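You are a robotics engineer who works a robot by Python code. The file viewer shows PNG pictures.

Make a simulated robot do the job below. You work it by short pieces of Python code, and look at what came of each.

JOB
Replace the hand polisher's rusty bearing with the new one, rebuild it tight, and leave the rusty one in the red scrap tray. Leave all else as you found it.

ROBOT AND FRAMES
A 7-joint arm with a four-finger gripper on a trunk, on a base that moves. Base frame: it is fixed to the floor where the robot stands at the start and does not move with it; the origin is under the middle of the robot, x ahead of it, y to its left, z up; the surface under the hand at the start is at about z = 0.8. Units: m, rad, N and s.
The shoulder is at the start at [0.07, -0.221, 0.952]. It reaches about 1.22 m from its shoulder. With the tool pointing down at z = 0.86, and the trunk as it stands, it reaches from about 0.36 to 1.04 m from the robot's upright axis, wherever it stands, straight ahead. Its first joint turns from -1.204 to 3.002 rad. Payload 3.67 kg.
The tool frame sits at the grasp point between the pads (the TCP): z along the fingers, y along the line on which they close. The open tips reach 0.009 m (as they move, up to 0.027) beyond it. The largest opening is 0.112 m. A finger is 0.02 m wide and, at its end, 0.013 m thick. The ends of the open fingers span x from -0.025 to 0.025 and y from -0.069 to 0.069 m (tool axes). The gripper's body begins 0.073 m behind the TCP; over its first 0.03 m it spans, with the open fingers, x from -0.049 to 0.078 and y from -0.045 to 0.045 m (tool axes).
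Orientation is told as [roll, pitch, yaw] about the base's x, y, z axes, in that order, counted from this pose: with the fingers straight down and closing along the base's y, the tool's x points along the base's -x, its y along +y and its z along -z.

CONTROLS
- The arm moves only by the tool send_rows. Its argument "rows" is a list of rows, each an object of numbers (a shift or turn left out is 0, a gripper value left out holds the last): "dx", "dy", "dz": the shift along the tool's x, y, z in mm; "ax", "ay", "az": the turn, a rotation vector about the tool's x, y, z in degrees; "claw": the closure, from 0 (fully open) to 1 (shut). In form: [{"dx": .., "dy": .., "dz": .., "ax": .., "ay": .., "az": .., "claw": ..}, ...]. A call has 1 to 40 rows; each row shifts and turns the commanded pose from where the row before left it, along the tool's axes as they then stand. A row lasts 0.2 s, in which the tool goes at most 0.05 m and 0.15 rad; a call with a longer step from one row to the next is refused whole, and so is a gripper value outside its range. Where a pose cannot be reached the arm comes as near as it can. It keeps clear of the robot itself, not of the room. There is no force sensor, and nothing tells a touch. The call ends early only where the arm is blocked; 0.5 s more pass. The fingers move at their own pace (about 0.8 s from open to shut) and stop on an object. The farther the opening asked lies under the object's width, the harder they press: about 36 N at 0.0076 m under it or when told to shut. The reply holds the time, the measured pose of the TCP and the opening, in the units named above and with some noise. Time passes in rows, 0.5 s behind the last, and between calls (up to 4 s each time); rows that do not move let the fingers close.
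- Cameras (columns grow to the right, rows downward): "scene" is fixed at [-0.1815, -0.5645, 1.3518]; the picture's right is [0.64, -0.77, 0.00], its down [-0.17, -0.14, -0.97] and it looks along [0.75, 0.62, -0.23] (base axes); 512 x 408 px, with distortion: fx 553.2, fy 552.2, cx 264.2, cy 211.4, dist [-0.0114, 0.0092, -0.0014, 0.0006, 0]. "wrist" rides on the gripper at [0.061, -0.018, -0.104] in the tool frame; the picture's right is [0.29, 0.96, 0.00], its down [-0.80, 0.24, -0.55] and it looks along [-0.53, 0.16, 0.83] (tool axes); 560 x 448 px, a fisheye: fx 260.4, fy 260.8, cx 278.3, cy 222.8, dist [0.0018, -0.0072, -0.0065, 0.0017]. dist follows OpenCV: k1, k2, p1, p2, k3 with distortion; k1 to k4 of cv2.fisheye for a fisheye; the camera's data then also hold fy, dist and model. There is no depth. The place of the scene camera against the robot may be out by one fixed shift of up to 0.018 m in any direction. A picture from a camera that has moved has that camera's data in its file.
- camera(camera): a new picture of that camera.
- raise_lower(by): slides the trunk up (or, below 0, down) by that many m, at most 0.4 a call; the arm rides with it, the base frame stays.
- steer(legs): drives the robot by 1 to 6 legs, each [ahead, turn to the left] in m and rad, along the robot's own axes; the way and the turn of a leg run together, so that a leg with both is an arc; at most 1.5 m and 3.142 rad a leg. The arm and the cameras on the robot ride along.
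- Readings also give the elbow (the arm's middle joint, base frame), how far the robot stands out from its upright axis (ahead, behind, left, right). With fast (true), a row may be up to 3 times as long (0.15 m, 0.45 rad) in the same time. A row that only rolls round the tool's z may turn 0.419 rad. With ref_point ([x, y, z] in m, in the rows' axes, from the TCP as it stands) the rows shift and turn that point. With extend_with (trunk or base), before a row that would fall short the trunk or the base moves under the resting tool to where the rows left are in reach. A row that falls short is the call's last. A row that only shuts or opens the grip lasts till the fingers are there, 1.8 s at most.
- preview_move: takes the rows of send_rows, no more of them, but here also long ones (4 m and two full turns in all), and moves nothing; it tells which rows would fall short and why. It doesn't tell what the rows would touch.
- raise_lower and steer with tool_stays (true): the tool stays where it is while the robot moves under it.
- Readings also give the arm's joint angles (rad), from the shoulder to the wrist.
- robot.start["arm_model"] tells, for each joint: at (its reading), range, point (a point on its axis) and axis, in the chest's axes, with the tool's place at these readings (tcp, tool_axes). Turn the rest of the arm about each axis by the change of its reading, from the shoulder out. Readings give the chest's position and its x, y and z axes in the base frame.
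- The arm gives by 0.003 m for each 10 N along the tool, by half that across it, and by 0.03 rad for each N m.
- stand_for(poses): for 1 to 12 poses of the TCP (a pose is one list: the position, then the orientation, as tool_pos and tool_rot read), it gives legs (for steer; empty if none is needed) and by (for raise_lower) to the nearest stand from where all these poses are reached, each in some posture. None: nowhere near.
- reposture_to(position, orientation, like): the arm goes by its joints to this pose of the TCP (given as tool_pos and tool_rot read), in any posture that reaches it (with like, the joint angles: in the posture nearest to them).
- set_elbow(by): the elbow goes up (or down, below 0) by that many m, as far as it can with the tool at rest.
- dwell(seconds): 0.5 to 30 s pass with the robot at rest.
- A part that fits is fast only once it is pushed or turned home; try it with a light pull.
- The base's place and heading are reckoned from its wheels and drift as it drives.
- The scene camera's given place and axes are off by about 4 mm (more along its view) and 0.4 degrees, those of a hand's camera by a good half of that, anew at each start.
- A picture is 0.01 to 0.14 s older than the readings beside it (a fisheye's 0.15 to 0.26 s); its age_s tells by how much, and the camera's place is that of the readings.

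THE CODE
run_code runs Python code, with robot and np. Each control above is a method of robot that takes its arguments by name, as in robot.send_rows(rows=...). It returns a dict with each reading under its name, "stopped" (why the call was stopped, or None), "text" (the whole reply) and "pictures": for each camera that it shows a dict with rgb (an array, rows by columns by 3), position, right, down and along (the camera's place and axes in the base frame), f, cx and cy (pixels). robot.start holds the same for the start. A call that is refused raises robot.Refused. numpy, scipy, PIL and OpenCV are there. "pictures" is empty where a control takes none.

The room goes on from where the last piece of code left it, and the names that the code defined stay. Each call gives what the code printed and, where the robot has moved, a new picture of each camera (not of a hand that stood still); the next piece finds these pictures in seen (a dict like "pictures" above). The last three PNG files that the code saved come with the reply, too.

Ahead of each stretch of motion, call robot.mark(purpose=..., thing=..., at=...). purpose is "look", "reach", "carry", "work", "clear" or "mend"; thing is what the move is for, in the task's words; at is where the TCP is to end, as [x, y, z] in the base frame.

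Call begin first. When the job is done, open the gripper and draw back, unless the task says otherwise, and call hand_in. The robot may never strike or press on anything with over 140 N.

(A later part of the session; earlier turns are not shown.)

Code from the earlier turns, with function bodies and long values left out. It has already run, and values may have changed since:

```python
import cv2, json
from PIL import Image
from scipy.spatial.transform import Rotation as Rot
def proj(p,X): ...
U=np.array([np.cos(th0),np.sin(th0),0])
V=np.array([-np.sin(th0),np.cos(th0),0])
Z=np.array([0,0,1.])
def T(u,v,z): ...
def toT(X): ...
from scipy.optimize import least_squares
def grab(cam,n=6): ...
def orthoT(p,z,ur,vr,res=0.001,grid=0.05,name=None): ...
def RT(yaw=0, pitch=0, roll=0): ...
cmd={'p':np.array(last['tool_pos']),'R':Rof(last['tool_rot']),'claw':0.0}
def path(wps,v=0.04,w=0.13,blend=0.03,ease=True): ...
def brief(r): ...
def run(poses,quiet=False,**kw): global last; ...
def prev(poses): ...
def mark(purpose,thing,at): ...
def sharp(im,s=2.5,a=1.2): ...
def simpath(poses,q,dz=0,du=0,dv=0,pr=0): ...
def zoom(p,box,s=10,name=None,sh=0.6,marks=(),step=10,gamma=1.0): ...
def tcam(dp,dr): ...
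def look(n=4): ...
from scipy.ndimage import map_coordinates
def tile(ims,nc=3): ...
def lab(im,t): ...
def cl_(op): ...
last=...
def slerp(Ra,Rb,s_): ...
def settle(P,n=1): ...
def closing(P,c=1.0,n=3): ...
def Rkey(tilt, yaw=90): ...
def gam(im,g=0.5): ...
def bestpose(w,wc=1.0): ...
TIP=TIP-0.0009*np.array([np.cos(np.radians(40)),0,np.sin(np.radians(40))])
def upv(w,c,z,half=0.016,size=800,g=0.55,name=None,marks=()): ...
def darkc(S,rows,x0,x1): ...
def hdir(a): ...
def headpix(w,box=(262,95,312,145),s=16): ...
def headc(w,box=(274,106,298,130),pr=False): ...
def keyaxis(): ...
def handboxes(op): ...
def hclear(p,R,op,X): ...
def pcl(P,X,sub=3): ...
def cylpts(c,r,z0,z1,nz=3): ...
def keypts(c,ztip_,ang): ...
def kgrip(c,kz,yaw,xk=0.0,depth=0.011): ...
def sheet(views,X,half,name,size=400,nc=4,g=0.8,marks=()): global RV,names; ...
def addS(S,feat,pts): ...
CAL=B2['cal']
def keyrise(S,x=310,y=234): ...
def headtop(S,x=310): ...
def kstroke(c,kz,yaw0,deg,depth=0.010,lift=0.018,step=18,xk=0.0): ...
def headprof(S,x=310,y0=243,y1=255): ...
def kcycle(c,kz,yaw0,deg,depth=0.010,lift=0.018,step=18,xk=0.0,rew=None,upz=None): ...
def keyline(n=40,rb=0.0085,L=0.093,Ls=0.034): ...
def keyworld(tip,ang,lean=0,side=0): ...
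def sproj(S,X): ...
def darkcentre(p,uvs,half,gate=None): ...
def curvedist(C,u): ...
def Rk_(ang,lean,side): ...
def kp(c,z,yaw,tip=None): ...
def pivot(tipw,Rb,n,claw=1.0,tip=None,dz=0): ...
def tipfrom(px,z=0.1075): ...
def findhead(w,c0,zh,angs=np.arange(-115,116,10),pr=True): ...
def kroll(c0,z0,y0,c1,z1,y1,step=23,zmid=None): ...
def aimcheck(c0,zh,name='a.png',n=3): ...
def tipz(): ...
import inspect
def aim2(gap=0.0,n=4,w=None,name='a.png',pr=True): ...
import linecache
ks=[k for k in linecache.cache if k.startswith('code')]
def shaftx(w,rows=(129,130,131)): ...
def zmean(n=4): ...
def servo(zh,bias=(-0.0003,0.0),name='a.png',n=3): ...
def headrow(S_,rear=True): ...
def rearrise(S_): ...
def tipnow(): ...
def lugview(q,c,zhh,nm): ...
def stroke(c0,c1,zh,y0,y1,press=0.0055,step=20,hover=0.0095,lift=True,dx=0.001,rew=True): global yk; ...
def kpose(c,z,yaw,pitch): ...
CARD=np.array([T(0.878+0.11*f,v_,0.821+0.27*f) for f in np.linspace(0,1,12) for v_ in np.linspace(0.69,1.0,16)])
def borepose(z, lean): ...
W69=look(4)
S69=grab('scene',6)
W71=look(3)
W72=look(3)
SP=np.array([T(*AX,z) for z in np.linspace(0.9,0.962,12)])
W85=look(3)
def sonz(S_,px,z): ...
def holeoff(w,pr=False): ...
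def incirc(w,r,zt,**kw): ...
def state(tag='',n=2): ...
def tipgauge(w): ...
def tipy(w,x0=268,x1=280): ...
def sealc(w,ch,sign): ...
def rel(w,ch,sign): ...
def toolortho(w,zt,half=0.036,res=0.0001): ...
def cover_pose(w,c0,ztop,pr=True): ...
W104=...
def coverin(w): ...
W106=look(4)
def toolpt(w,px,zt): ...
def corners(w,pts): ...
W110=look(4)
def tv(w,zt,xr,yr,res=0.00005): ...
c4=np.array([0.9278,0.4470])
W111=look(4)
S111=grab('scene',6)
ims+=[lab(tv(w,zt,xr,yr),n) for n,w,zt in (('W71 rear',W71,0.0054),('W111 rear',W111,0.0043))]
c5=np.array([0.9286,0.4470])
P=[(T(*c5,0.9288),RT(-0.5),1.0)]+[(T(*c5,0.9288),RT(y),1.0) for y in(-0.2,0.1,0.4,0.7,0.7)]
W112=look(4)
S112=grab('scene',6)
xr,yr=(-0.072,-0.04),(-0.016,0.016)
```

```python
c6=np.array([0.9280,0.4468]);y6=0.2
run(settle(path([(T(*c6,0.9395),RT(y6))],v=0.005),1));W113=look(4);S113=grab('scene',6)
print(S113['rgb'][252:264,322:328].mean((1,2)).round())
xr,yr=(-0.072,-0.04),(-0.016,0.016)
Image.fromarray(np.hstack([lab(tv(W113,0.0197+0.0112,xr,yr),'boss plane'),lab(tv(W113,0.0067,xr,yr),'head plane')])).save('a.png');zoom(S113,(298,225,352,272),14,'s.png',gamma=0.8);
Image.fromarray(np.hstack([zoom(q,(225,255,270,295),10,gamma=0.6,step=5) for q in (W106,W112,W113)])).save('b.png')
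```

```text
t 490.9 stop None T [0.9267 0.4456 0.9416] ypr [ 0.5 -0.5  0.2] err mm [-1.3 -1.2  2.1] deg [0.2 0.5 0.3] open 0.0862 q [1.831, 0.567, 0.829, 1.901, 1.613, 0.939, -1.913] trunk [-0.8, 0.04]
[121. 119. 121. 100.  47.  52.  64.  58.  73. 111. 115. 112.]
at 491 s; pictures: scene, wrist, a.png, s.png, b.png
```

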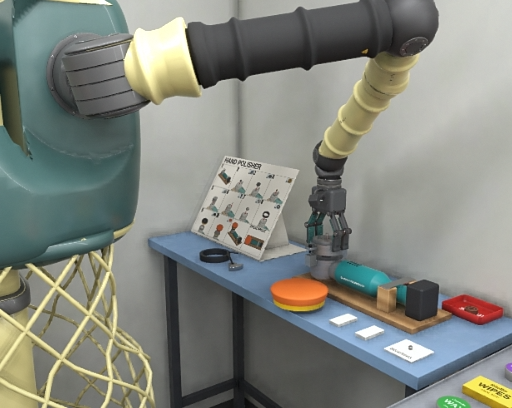

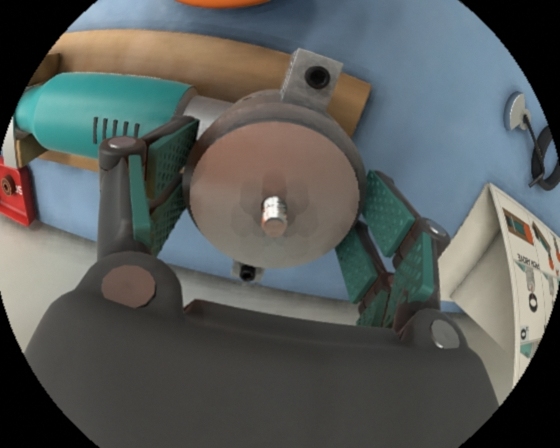

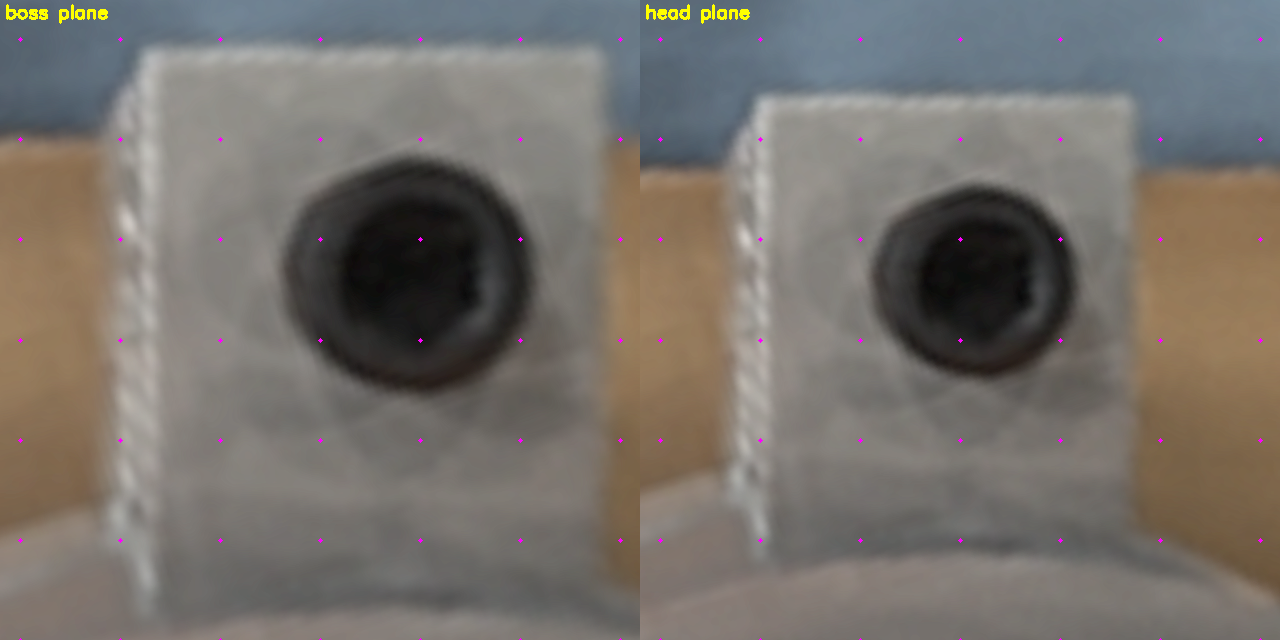

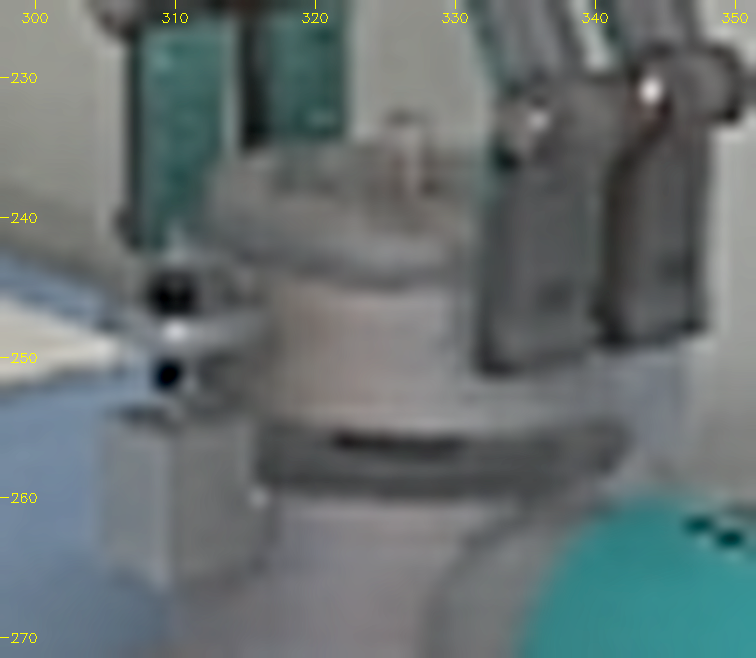

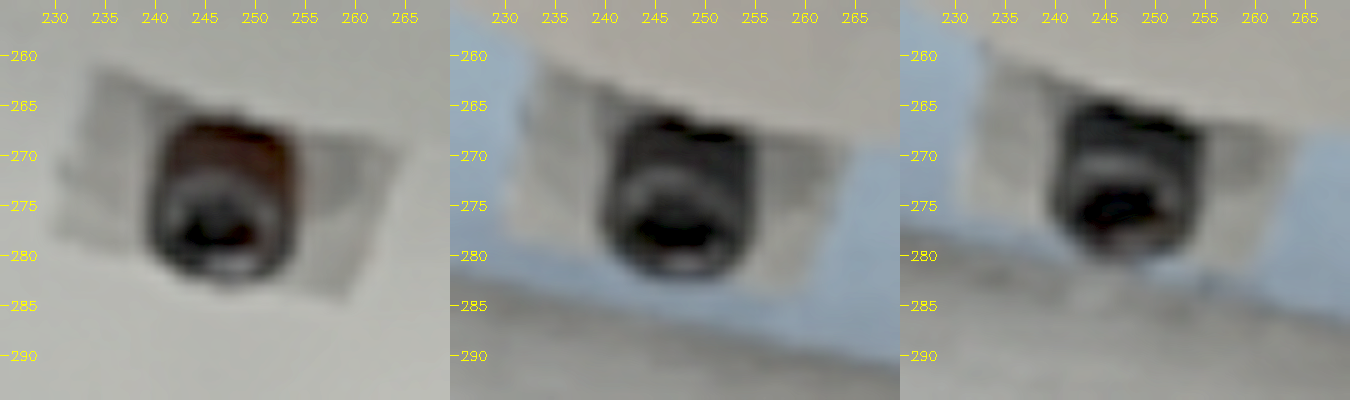

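```python
CT=tcam(CAL['dp'],CAL['dr'])
def edgefit(w,x0,pr=True):
    """6-dof fit of the cover in the tool frame (x toward the wall, y left, z up) to its top rim and lug edges"""
    g=cv2.GaussianBlur(w['rgb'].astype(np.float32).mean(2),(0,0),0.7)
    pts=[];nrm=[]
    for a in np.radians(np.r_[0:360:6]):
        if abs(np.sin(a))<0.93: pts.append([0.039*np.cos(a),0.039*np.sin(a),0]);nrm.append([np.cos(a),np.sin(a),0])
    for y in np.linspace(-0.008,0.008,6): pts.append([-0.0669,y,-0.0132]);nrm.append([-1,0,0])
    for x in np.linspace(-0.065,-0.05,6): pts.append([x,0.01,-0.0132]);nrm.append([0,1,0])
    for y in (-0.009,-0.007,0.007,0.009): pts.append([0.0669,y,-0.0132]);nrm.append([1,0,0])
    for x in np.linspace(0.056,0.065,4):
        for s_ in(-1,1): pts.append([x,s_*0.01,-0.0132]);nrm.append([0,s_,0])
    pts=np.array(pts);nrm=np.array(nrm,float)
    def pj(x,Q):
        W_=Q@Rot.from_rotvec(np.radians(x[3:])).as_matrix().T+x[:3]/1000;return proj(CT,W_*[-1,1,-1])
    x=np.array(x0,float)
    for sp in (3.5,2,1.5):
        u=pj(x,pts);n=pj(x,pts+nrm*1e-4)-u;tg=pj(x,pts+np.cross([0,0,1],nrm)*1e-4)-u;tg/=np.linalg.norm(tg,axis=1)[:,None];n=n-(n*tg).sum(1)[:,None]*tg;n/=np.linalg.norm(n,axis=1)[:,None]
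        s_=np.linspace(-sp,sp,41);E=[];Wt=[]
        for a,b in zip(u,n):
            v=map_coordinates(g,(a+s_[:,None]*b).T[::-1],order=3);d=np.abs(np.gradient(v));i=np.argmax(d);E.append(a+s_[i]*b);Wt.append(min(1,d[i]/(s_[1]-s_[0])/4)*(0<i<40))
        E=np.array(E);Wt=np.array(Wt)
        s=least_squares(lambda x:((pj(x,pts)-E)*n).sum(1)*Wt,x,loss='cauchy',f_scale=0.3);x=s.x
    if pr: print(np.round(x,2),'mad',np.median(np.abs(s.fun)).round(2))
    return x
for nm,x0 in (('W71',[0.6,0.2,-2,0,0,0.4]),('W106',[0.3,0.2,0,0,0,0]),('W108',[0.3,0.2,0,0,0,0]),('W111',[0.3,0.2,0,0,0,0]),('W112',[0.3,0.2,0,0,0,0]),('W113',[0.5,0.2,0,0,1.5,0])):
    print(nm,end=' ');edgefit(globals()[nm],x0)
```

```text
W71 [ 0.14 -0.68 -0.47 -0.04  1.72  0.64] mad 0.15
W106 [-0.18 -0.57  1.56 -0.12  1.32  0.37] mad 0.23
W108 [-0.21 -0.68  1.75 -0.41  1.4   0.32] mad 0.1
W111 [ 0.35  0.05  0.2  -0.04  0.76 -0.22] mad 0.14
W112 [ 0.45  0.15 -0.18  0.13  0.38 -0.52] mad 0.12
W113 [ 0.91  0.13  0.11 -0.33  2.36  0.49] mad 0.13
at 491 s; pictures: none, as the robot has not moved
```

```python
y6=1.2;pt=1.3;c6=np.array([0.9283,0.4466])
run([(T(*c6,0.9388),RT(0.7,0.65),1.0),(T(*c6,0.938),RT(y6,pt),1.0),(T(*c6,0.938),RT(y6,pt),1.0)]);W114=look(4);S114=grab('scene',6)
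print(S114['rgb'][252:264,322:328].mean((1,2)).round());edgefit(W114,[0.9,0.1,0,0,2.3,0.5])
q=bestpose(W114,0)
def wv(w,z,ur,vr,res=0.00005,nm=''):
    uu,vv=np.meshgrid(np.arange(*ur,res),np.arange(*vr,res),indexing='ij');uv=proj(w,uu[...,None]*U+vv[...,None]*V+z*Z).astype(np.float32)
    im=gam(sharp(cv2.remap(np.ascontiguousarray(w['rgb']),uv[...,0],uv[...,1],cv2.INTER_CUBIC),8,0.8),0.8)
    for a in np.arange(np.ceil(ur[0]*200)/200,ur[1],0.005):
        for b in np.arange(np.ceil(vr[0]*200)/200,vr[1],0.005): cv2.circle(im,(int((b-vr[0])/res),int((a-ur[0])/res)),2,(255,0,255),-1)
    return lab(im,nm)
Image.fromarray(np.hstack([wv(q,0.909,(0.855,0.887),(0.43,0.462),nm='boss'),wv(q,0.9325,(0.855,0.887),(0.43,0.462),nm='head')])).save('a.png');zoom(S114,(298,235,330,267),22,'s.png',gamma=0.8);
```

```text
t 491.6 stop None T [0.9267 0.4456 0.9414] ypr [1.3 1.2 0. ] err mm [-1.6 -1.   3.4] deg [-0.   0.1  0.1] open 0.0862 q [1.836, 0.567, 0.822, 1.915, 1.573, 0.927, -1.895] trunk [-0.8, 0.04]
[118. 118. 119. 110.  53.  51.  64.  57.  72. 110. 115. 112.]
[ 0.9   0.1  -0.01 -0.04  2.49  0.55] mad 0.09
at 492 s; pictures: scene, wrist, a.png, s.png
```

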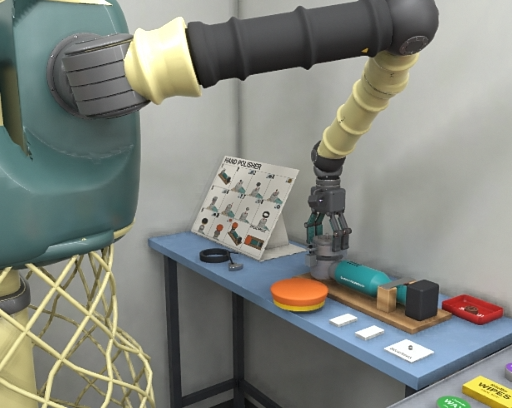

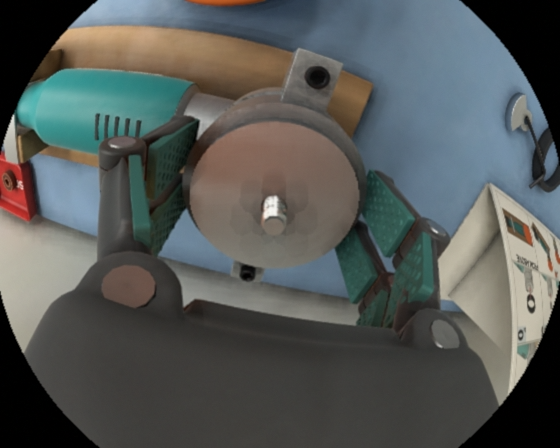

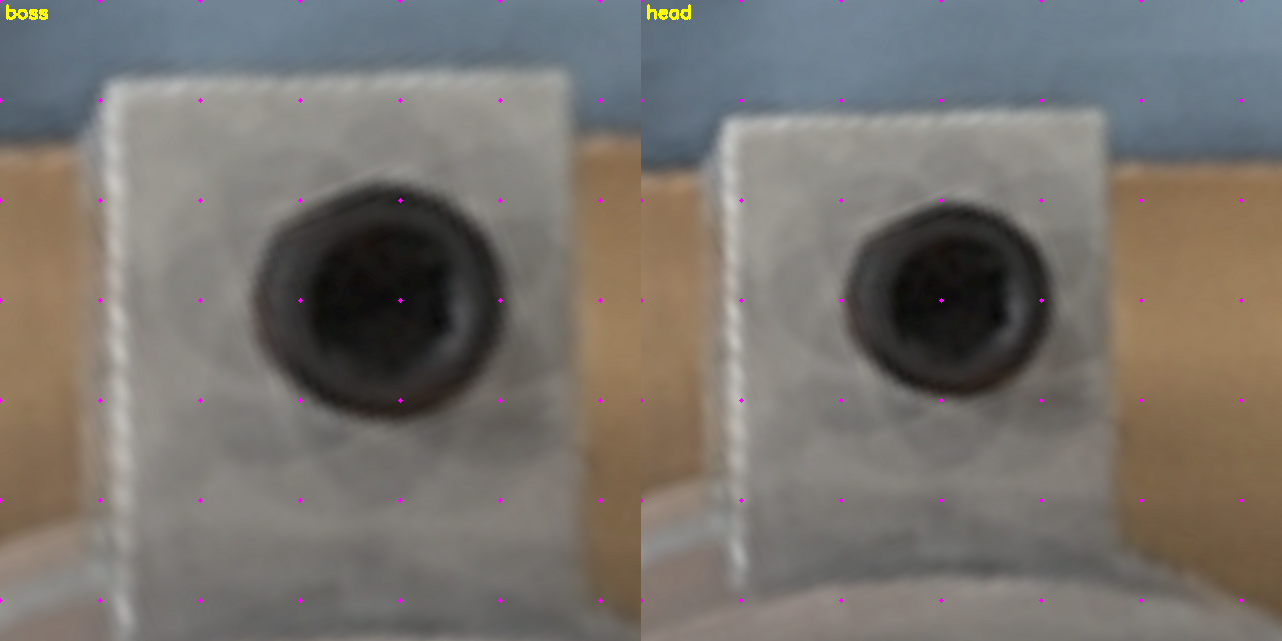

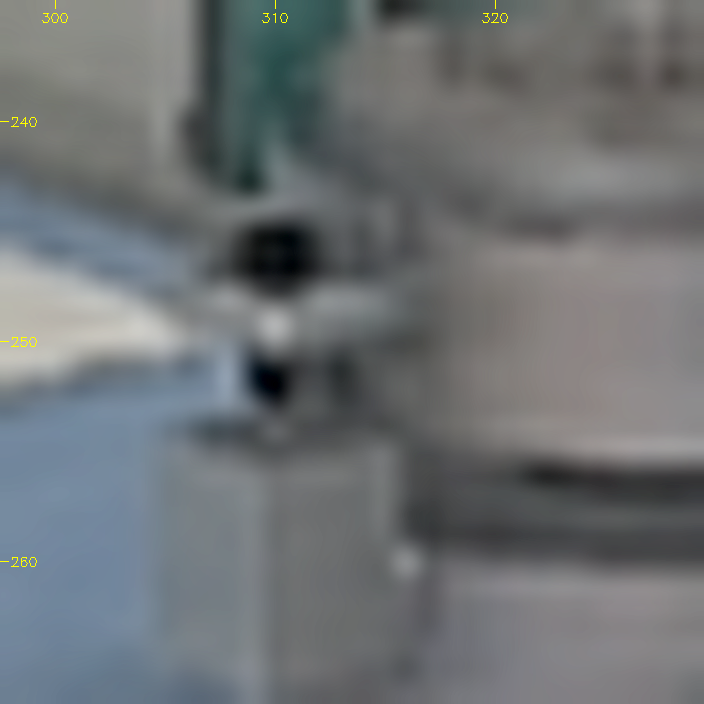

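```python
y6=1.65;pt=1.6
mark('work','gear cover',T(*c6,0.929))
run([(T(*c6,z),RT(y6,pt),1.0) for z in (0.9375,0.936,0.9345,0.933,0.9315,0.9315)]);W115=look(4);S115=grab('scene',6)
print(S115['rgb'][252:264,322:328].mean((1,2)).round());edgefit(W115,[0.9,0.1,0,0,2.3,0.5])
Image.fromarray(np.vstack([np.hstack([zoom(q,(275,42,350,105),8,gamma=0.7) for q in (W114,W115)]),np.hstack([zoom(q,(215,240,290,295),8,gamma=0.7) for q in (W114,W115)])])).save('a.png');zoom(S115,(298,225,352,272),14,'s.png',gamma=0.8);
```

```text
t 492.9 stop None T [0.9249 0.4466 0.9363] ypr [1.9 1.  0.1] err mm [-3.4 -0.   4.8] deg [0.  0.6 0.2] open 0.0862 q [1.829, 0.565, 0.819, 1.911, 1.567, 0.92, -1.904] trunk [-0.8, 0.04]
[117. 117. 118. 119. 119. 123.  63.  45.  66. 110. 115. 112.]
[ 0.91  0.15 -0.07 -0.24  2.34  0.48] mad 0.1
at 493 s; pictures: scene, wrist, a.png, s.png
```

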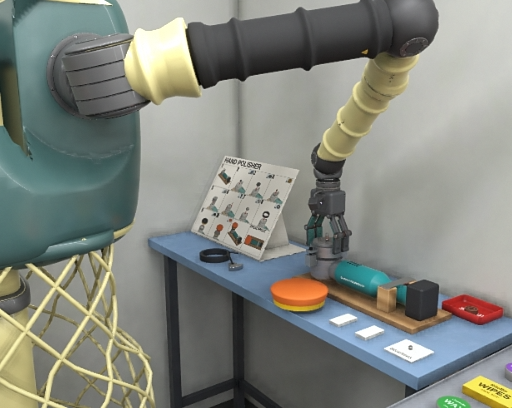

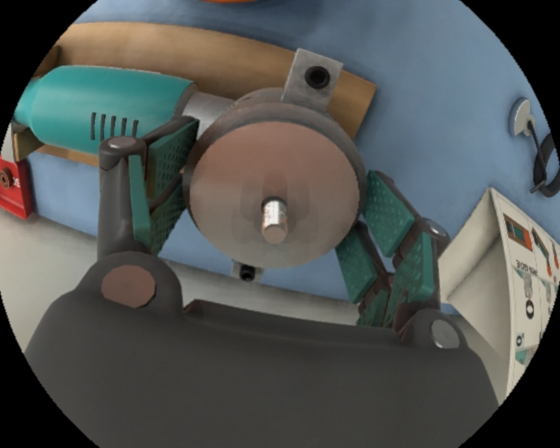

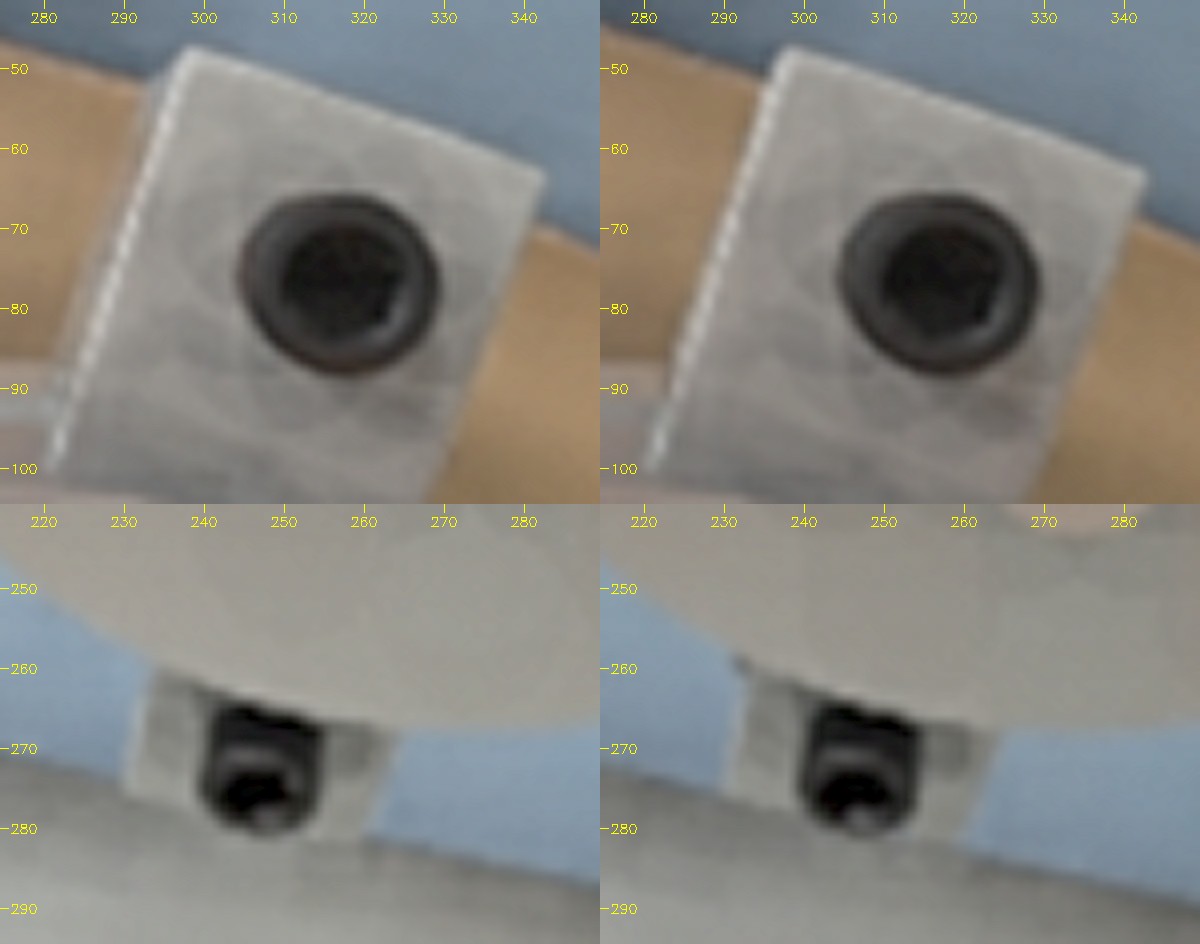

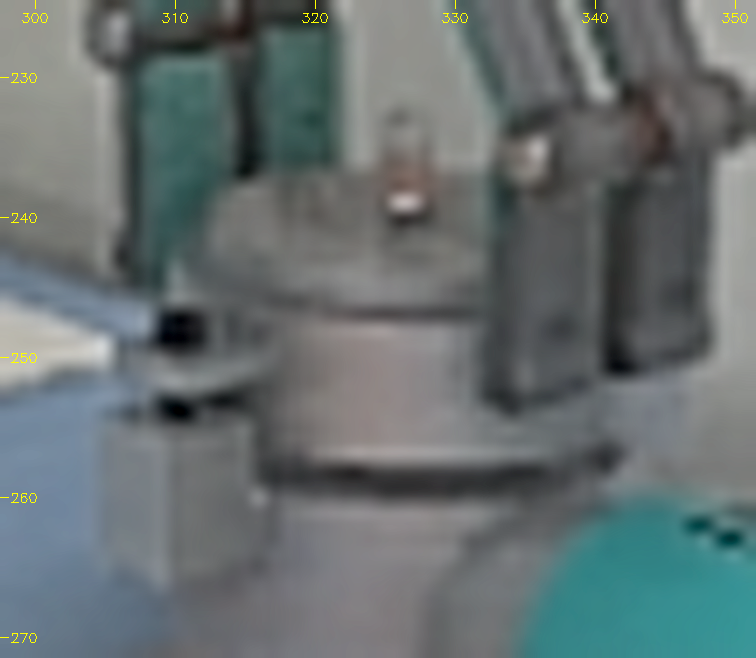

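```python
c7=np.array([0.9266,0.4466]);y7=0.2
run([(T(*c7,0.931),RT(1.0,1.3),1.0),(T(*c7,0.929),RT(y7,1.2),1.0)]+[(T(*c7,z),RT(y7,1.1),1.0) for z in (0.927,0.924,0.9205,0.9205)]);W116=look(4);S116=grab('scene',6)
print(S116['rgb'][254:264,322:328].mean((1,2)).round(),S69['rgb'][254:264,322:328].mean((1,2)).round());edgefit(W116,[0.9,0.1,0,0,1.8,0.5])
Image.fromarray(np.vstack([np.hstack([zoom(q,(275,42,350,105),8,gamma=0.7) for q in (W71,W116)]),np.hstack([zoom(q,(215,240,290,295),8,gamma=0.7) for q in (W71,W116)])])).save('a.png');zoom(S116,(298,225,352,272),14,'s.png',gamma=0.8);
```

```text
t 494.2 stop None T [0.9283 0.4462 0.9291] ypr [0.5 1.2 0.1] err mm [ 1.7 -0.4  8.6] deg [ 0.1 -0.1  0.4] open 0.0862 q [1.819, 0.56, 0.815, 1.904, 1.559, 0.913, -1.876] trunk [-0.8, 0.04]
[114. 113. 114. 116. 116. 116. 114. 112. 112. 111.] [123. 124. 126. 126. 124. 124. 125. 123. 121. 120.]
[ 0.74  0.16  0.12 -0.26  1.7   0.48] mad 0.09
at 494 s; pictures: scene, wrist, a.png, s.png
```

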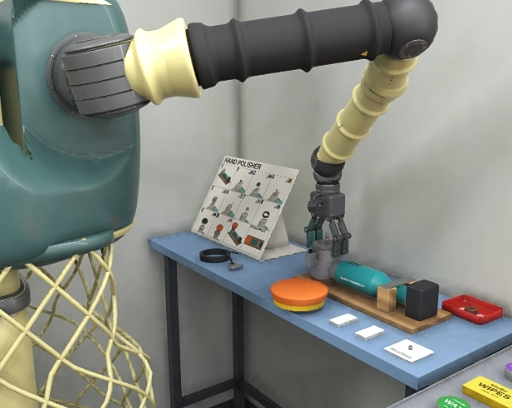

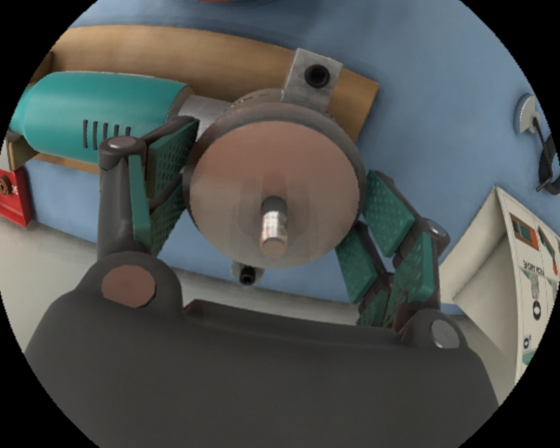

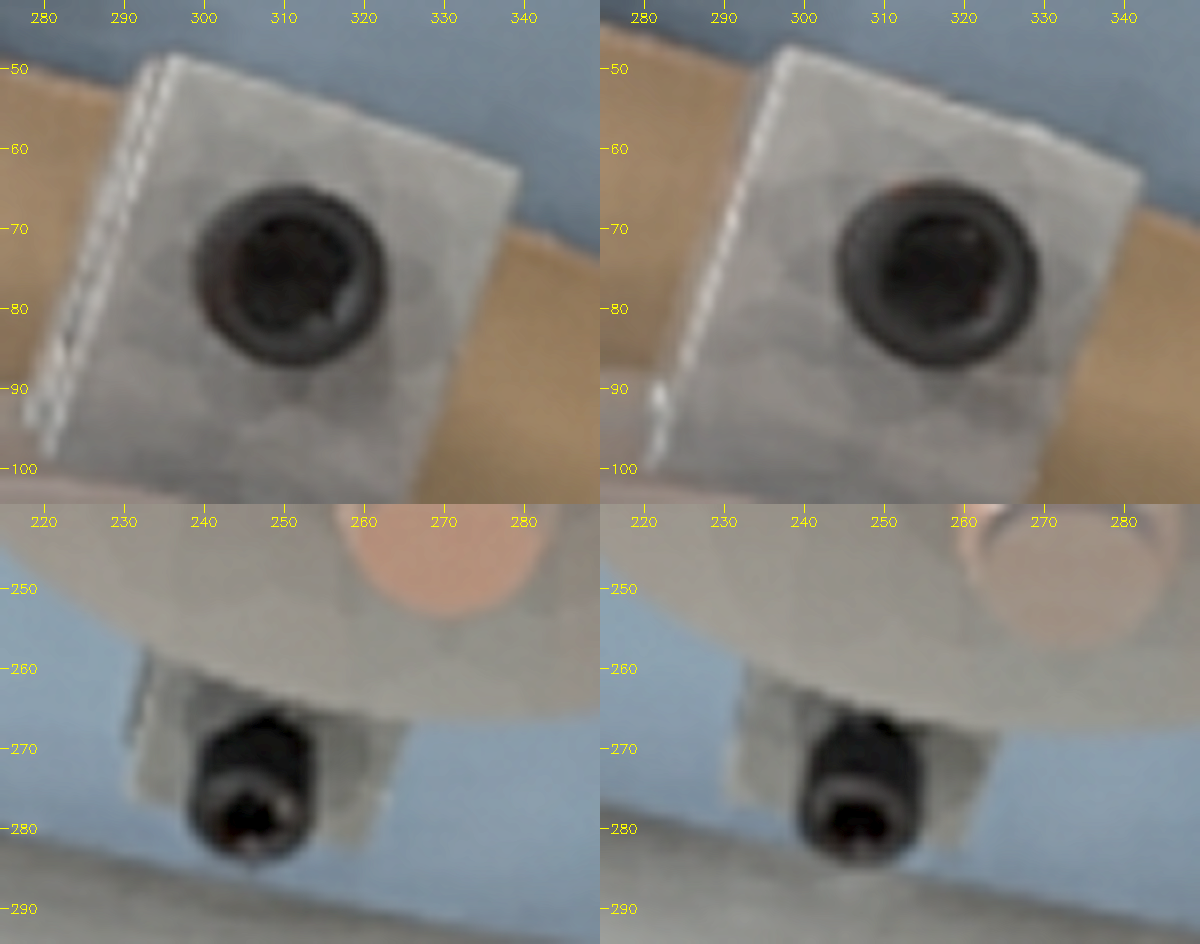

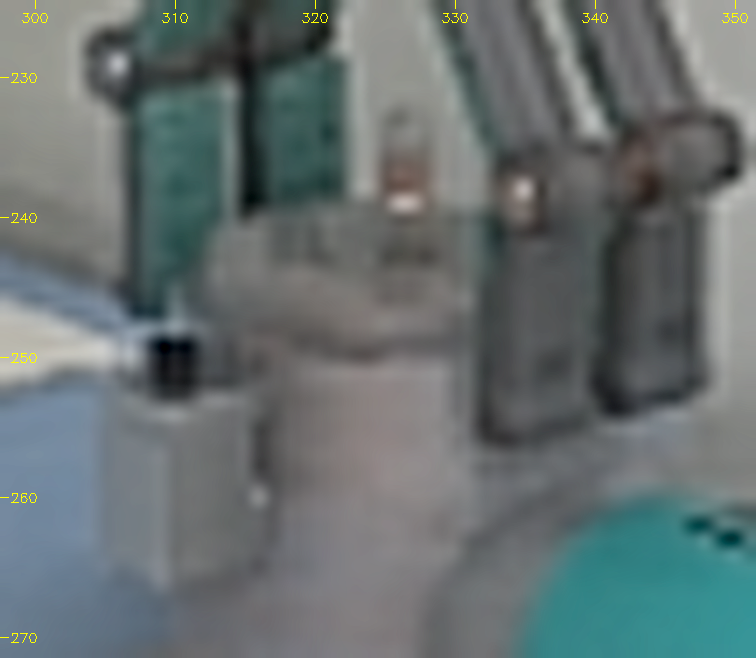

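```python
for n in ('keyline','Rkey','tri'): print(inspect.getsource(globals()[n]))
print(TIP)
ims=[lab(orthoT(q,0.839,(0.76,0.88),(0.66,0.82),res=0.0003,grid=0.02),n) for n,q in (('W69',W69),('W85',W85),('W104',W104))]
Image.fromarray(np.hstack(ims)).save('a.png')
zoom(S116,(215,240,250,275),24,'s.png',gamma=0.7,step=5);
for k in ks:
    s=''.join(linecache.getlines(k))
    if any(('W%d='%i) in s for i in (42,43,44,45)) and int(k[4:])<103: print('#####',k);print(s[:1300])
```

```text
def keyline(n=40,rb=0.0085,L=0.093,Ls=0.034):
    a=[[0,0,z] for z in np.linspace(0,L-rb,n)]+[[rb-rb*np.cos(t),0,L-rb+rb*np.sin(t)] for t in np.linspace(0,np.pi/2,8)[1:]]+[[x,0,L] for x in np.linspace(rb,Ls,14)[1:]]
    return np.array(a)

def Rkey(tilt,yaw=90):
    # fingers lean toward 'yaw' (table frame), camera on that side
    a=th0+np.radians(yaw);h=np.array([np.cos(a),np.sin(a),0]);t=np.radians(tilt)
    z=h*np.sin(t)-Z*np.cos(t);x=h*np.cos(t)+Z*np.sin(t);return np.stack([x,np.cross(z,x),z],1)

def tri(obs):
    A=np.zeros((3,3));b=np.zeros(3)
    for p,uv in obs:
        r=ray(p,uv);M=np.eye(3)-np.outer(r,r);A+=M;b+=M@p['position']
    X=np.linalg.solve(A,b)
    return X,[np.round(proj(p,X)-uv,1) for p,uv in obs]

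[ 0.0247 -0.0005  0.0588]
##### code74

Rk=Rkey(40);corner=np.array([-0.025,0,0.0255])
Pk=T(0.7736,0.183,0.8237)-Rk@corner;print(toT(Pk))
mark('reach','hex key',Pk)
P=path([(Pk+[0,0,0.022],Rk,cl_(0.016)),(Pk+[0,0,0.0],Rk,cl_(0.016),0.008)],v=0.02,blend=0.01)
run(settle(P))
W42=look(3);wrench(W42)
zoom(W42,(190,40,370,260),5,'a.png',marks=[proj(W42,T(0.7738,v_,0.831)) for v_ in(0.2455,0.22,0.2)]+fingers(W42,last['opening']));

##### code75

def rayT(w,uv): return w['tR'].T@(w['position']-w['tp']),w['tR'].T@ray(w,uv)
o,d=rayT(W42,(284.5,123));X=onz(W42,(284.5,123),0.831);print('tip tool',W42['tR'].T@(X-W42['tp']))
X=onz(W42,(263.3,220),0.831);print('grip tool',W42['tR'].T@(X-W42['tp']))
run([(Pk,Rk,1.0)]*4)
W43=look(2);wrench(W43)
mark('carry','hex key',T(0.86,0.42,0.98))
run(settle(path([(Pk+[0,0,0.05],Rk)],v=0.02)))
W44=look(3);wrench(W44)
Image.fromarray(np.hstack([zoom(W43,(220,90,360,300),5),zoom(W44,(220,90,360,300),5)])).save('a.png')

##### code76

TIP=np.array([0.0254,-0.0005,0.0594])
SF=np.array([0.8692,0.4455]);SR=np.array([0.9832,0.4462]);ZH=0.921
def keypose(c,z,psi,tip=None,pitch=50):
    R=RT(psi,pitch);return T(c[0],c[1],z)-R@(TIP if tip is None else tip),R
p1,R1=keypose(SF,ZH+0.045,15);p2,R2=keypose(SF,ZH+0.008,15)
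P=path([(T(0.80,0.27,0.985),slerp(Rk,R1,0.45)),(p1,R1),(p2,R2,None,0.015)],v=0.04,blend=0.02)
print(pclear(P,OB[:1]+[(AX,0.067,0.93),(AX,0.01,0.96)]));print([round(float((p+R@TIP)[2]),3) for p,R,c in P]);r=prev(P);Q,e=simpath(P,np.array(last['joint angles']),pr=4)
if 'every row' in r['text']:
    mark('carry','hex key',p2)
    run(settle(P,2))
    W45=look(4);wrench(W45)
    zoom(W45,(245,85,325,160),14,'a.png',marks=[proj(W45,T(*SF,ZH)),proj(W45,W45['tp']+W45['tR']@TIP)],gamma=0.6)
at 494 s; pictures: a.png, s.png
```

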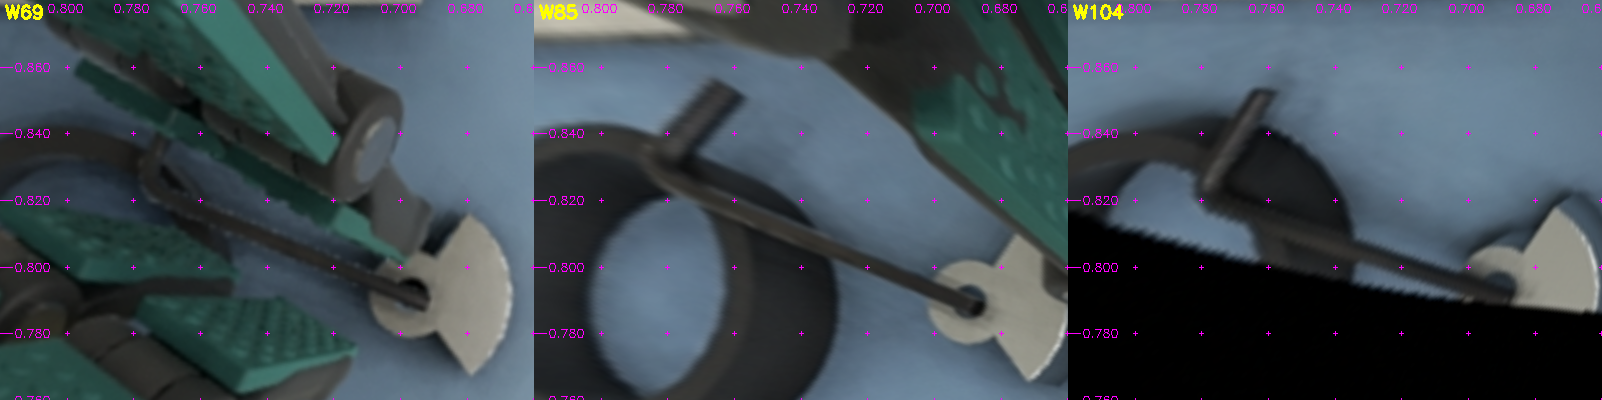

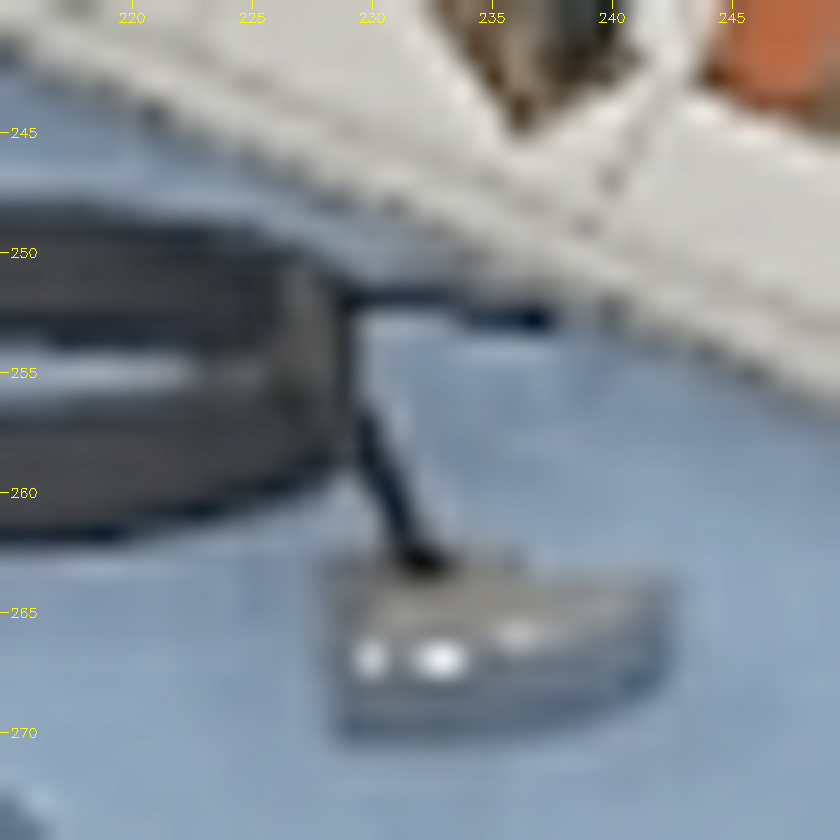

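```python
KT=np.array([0.7885,0.692,0.836]);KB=np.array([0.8225,0.7785,0.842])
def pickpose(KT,KB,s=0.051,dep=0.0075,rel=35):
    d=(KB-KT)/np.linalg.norm(KB-KT);yaw=np.degrees(np.arctan2(-d[1],-d[0]));sl=np.degrees(np.arcsin(d[2]))
    R=Rkey(rel-sl,yaw);return T(*(KT+d*s-[0,0,dep]))-R@np.array([-0.025,0,0.0255]),R,yaw,sl
pk,Rk2,yw,sl=pickpose(KT,KB);print(toT(pk),yw,sl)
p0,R0=cmd['p'],cmd['R']
P0=[(T(*c7,0.926),R0,1.0),(T(*c7,0.927),R0,cl_(0.102)),(T(*c7,0.9285),R0,cl_(0.102))]
sv=dict(cmd);cmd.update(p=P0[-1][0],claw=P0[-1][2])
P=P0+path([(T(*c7,0.99),RT(0),None,0.035),(T(0.86,0.58,0.985),slerp(RT(0),Rk2,0.5),cl_(0.05)),(pk+[0,0,0.06],Rk2,cl_(0.014)),(pk+[0,0,0.02],Rk2,None,0.025)],v=0.045,blend=0.015);cmd.update(sv)
cl=pcl(P,SP);print(cl,pcl(P,CARD));r=prev(P);Q,e=simpath(P,np.array(last['joint angles']),pr=5)
if 'every row' in r['text'] and min(cl)>10:
    mark('clear','gear cover',T(*c7,0.99));run(P[:3],quiet=True);mark('mend','hex key: pick it up',pk)
    run(settle(P[3:],2));W117=look(4);q=bestpose(W117,0)
    orthoT(q,0.839,(0.76,0.88),(0.66,0.82),res=0.0002,grid=0.01,name='b.png');
```

```text
[0.8042 0.7318 0.8666] -111.45798235337546 3.693675818003
[-1, 14, 17, 21, 39, 41, 17, 7, 11, 39, 69, 99, 127, 151, 177, 205, 231, 256, 264, 261] [197, 168, 168, 169, 168, 161, 144, 125, 110, 90, 76, 73, 63, 46, 38, 41, 46, 51, 45, 42]
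every row is in reach
0 [ 1.81  0.56  0.81  1.9   1.56  0.91 -1.87] 0.0 elb [0.77 0.09 1.44] wr [0.92 0.45 1.15]
5 [ 1.9   0.56  0.85  1.94  1.66  0.99 -1.7 ] 0.0 elb [0.76 0.09 1.48] wr [0.92 0.46 1.21]
10 [ 1.83  0.32  0.95  1.86  1.83  1.2  -2.16] 0.0 elb [0.81 0.21 1.46] wr [0.91 0.61 1.2 ]
15 [ 1.7   0.01  0.99  1.67  1.89  1.41 -2.6 ] 0.0 elb [0.84 0.37 1.4 ] wr [0.87 0.78 1.14]
19 [ 1.6  -0.13  0.96  1.54  1.86  1.46 -2.78] 0.0 elb [0.84 0.44 1.35] wr [0.85 0.84 1.08]
at 494 s; pictures: scene, wrist
```

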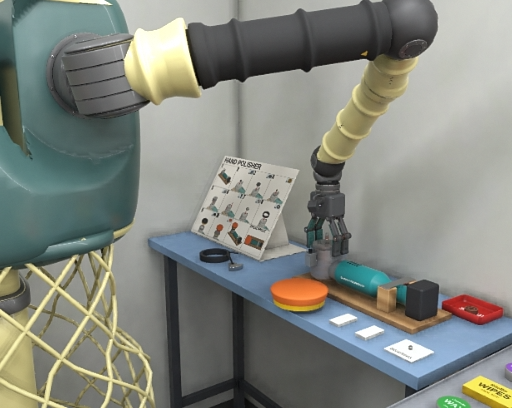

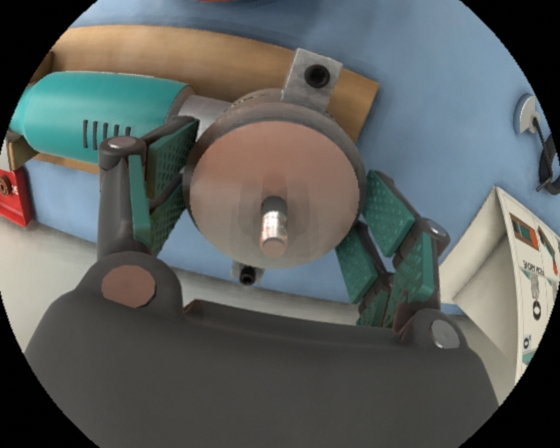

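```python
cmd.update(p=P0[-1][0],claw=P0[-1][2])
P=P0+path([(T(*c7,1.0),RT(0),None,0.035),(T(0.86,0.58,0.995),slerp(RT(0),Rk2,0.5),cl_(0.05)),(pk+[0,0,0.06],Rk2,cl_(0.014)),(pk+[0,0,0.02],Rk2,None,0.025)],v=0.045,blend=0.015);cmd.update(sv)
cl=pcl(P,SP);print(cl);r=prev(P)
if 'every row' in r['text'] and min(cl[1:])>10:
    mark('clear','gear cover',T(*c7,0.99));run(P[:3],quiet=True);mark('mend','hex key: pick it up',pk)
    run(settle(P[3:],2));W117=look(4);q=bestpose(W117,0)
    orthoT(q,0.839,(0.76,0.88),(0.66,0.82),res=0.0002,grid=0.01,name='b.png');
```

```text
[-1, 14, 17, 22, 41, 47, 26, 17, 18, 39, 68, 97, 126, 152, 177, 204, 230, 255, 264, 261]
every row is in reach
t 499.1 stop None T [0.8014 0.7302 0.8887] ypr [ 69.2 -31.2   0.4] err mm [-2.8 -1.7  2.1] deg [ -1.5  -7.  -11.5] open 0.0135 q [1.607, -0.117, 0.97, 1.555, 1.855, 1.47, -2.784] trunk [-0.8, 0.04]
at 499 s; pictures: scene, wrist, b.png
```

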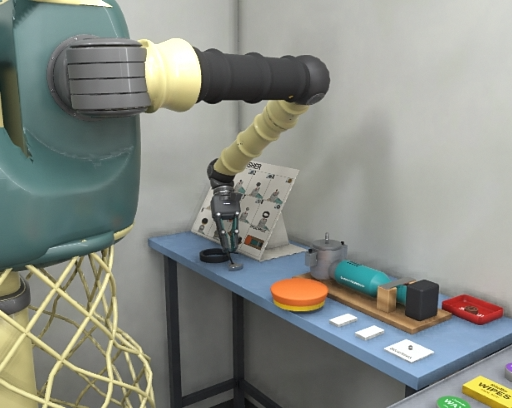

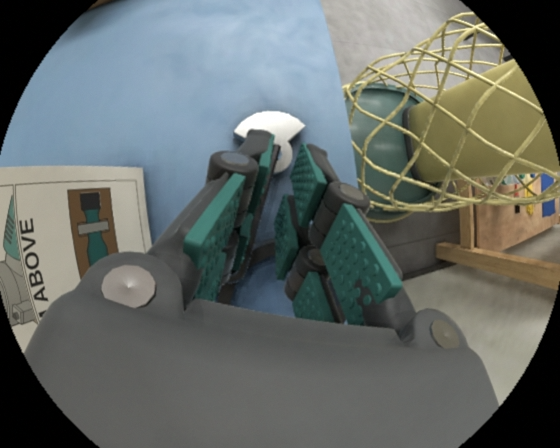

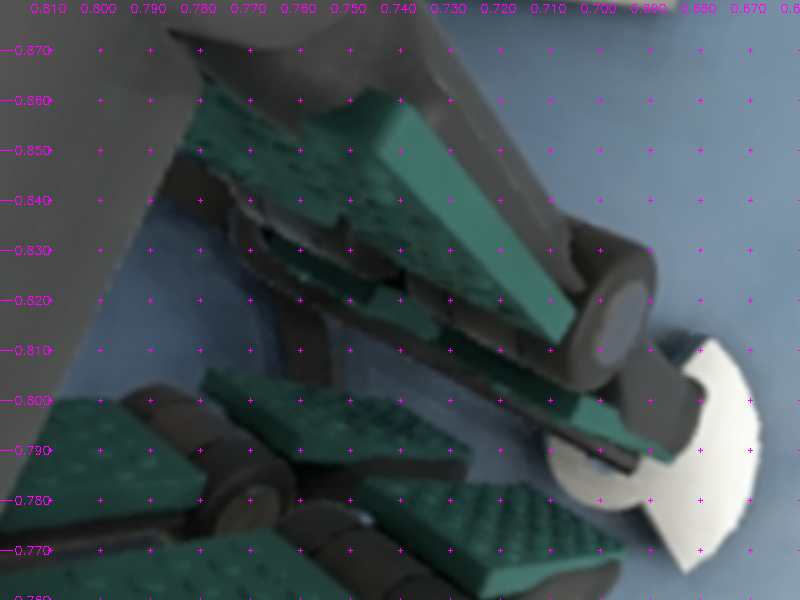

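```python
R0=np.diag([-1.,1,-1]);brief(last)
import dis
used=set()
for k,f in list(globals().items()):
    if inspect.isfunction(f):
        def walk(co):
            for i in dis.get_instructions(co):
                if i.opname=='LOAD_GLOBAL': used.add(i.argval)
            for c_ in co.co_consts:
                if inspect.iscode(c_): walk(c_)
        walk(f.__code__)
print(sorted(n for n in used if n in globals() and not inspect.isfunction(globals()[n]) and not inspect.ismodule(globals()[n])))
W117=look(5);q=bestpose(W117,0)
orthoT(q,0.839,(0.76,0.88),(0.66,0.82),res=0.0002,grid=0.01,name='b.png');zoom(W117,(215,120,315,300),5,'a.png',gamma=0.7,marks=[proj(q,T(*(KT+(KB-KT)*f))) for f in np.linspace(0,1,6)]);
```

```text
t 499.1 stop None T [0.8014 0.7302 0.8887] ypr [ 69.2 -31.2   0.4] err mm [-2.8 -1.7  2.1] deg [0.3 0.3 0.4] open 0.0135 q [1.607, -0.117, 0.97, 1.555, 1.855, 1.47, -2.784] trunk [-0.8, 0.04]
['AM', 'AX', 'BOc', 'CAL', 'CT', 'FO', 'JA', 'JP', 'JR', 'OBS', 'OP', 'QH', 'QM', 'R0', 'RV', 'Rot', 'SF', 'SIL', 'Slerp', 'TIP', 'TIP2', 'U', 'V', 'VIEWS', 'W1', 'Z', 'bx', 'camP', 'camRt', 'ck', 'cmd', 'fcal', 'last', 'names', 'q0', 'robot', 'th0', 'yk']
at 499 s; pictures: b.png, a.png
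```

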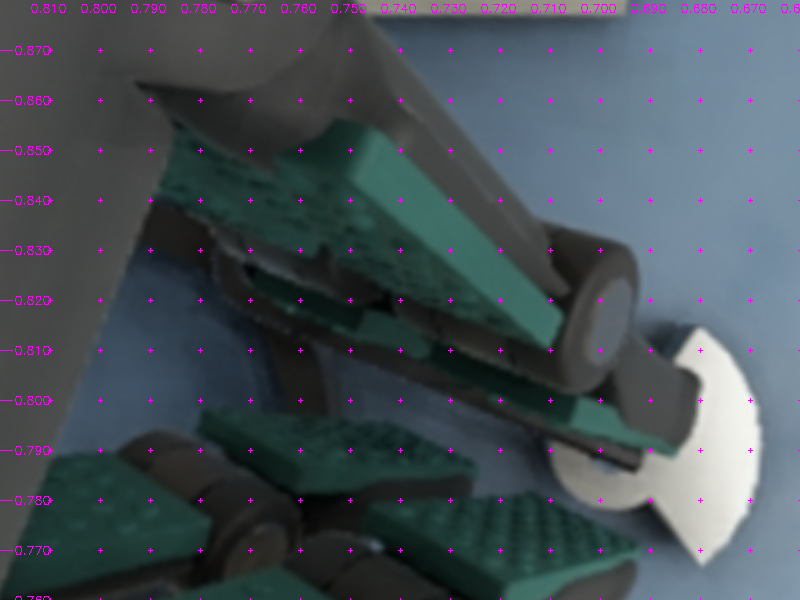

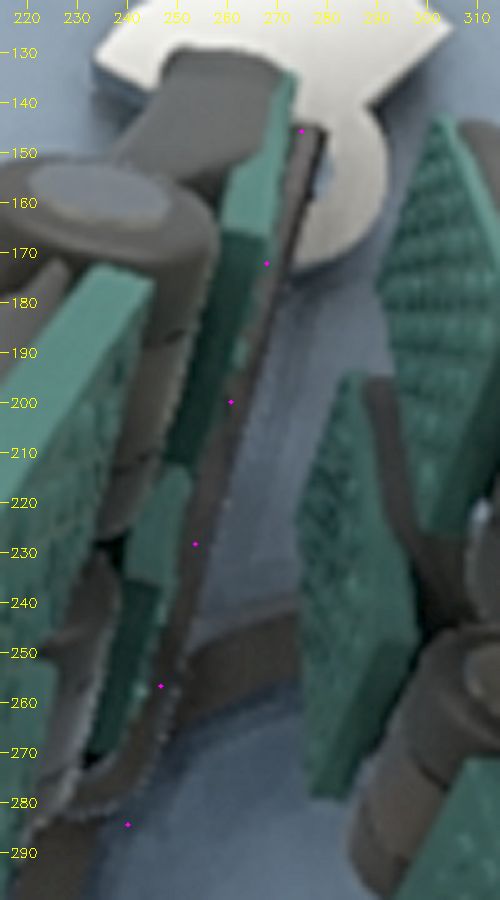

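```python
pg_=pk+T(0.0018,0.0008,-0.0017)
P=closing(path([(pg_,Rk2,cl_(0.013))],v=0.009),n=3)
run(P);W118=look(3)
mark('carry','hex key',T(0.845,0.437,0.975))
run(settle(path([(pg_+[0,0,0.04],Rk2)],v=0.02),1));W119=look(4);S119=grab('scene',6)
Image.fromarray(np.hstack([zoom(q,(225,110,315,310),5,gamma=0.7) for q in (W118,W119)])).save('a.png');zoom(S119,(205,215,255,275),14,'s.png',gamma=0.7,step=5);
```

```text
t 501.1 stop None T [0.8037 0.7309 0.8668] ypr [ 69.  -31.2   0.4] err mm [-2.3 -1.8  1.9] deg [0.2 0.3 0.3] open 0.0057 q [1.581, -0.133, 0.944, 1.518, 1.847, 1.45, -2.796] trunk [-0.8, 0.04]
t 502.3 stop None T [0.8054 0.7317 0.9092] ypr [ 69.  -31.2   0.4] err mm [-0.5 -0.9  4.3] deg [0.2 0.3 0.3] open 0.0057 q [1.63, -0.117, 0.983, 1.559, 1.876, 1.482, -2.789] trunk [-0.8, 0.04]
at 502 s; pictures: scene, wrist, a.png, s.png
```

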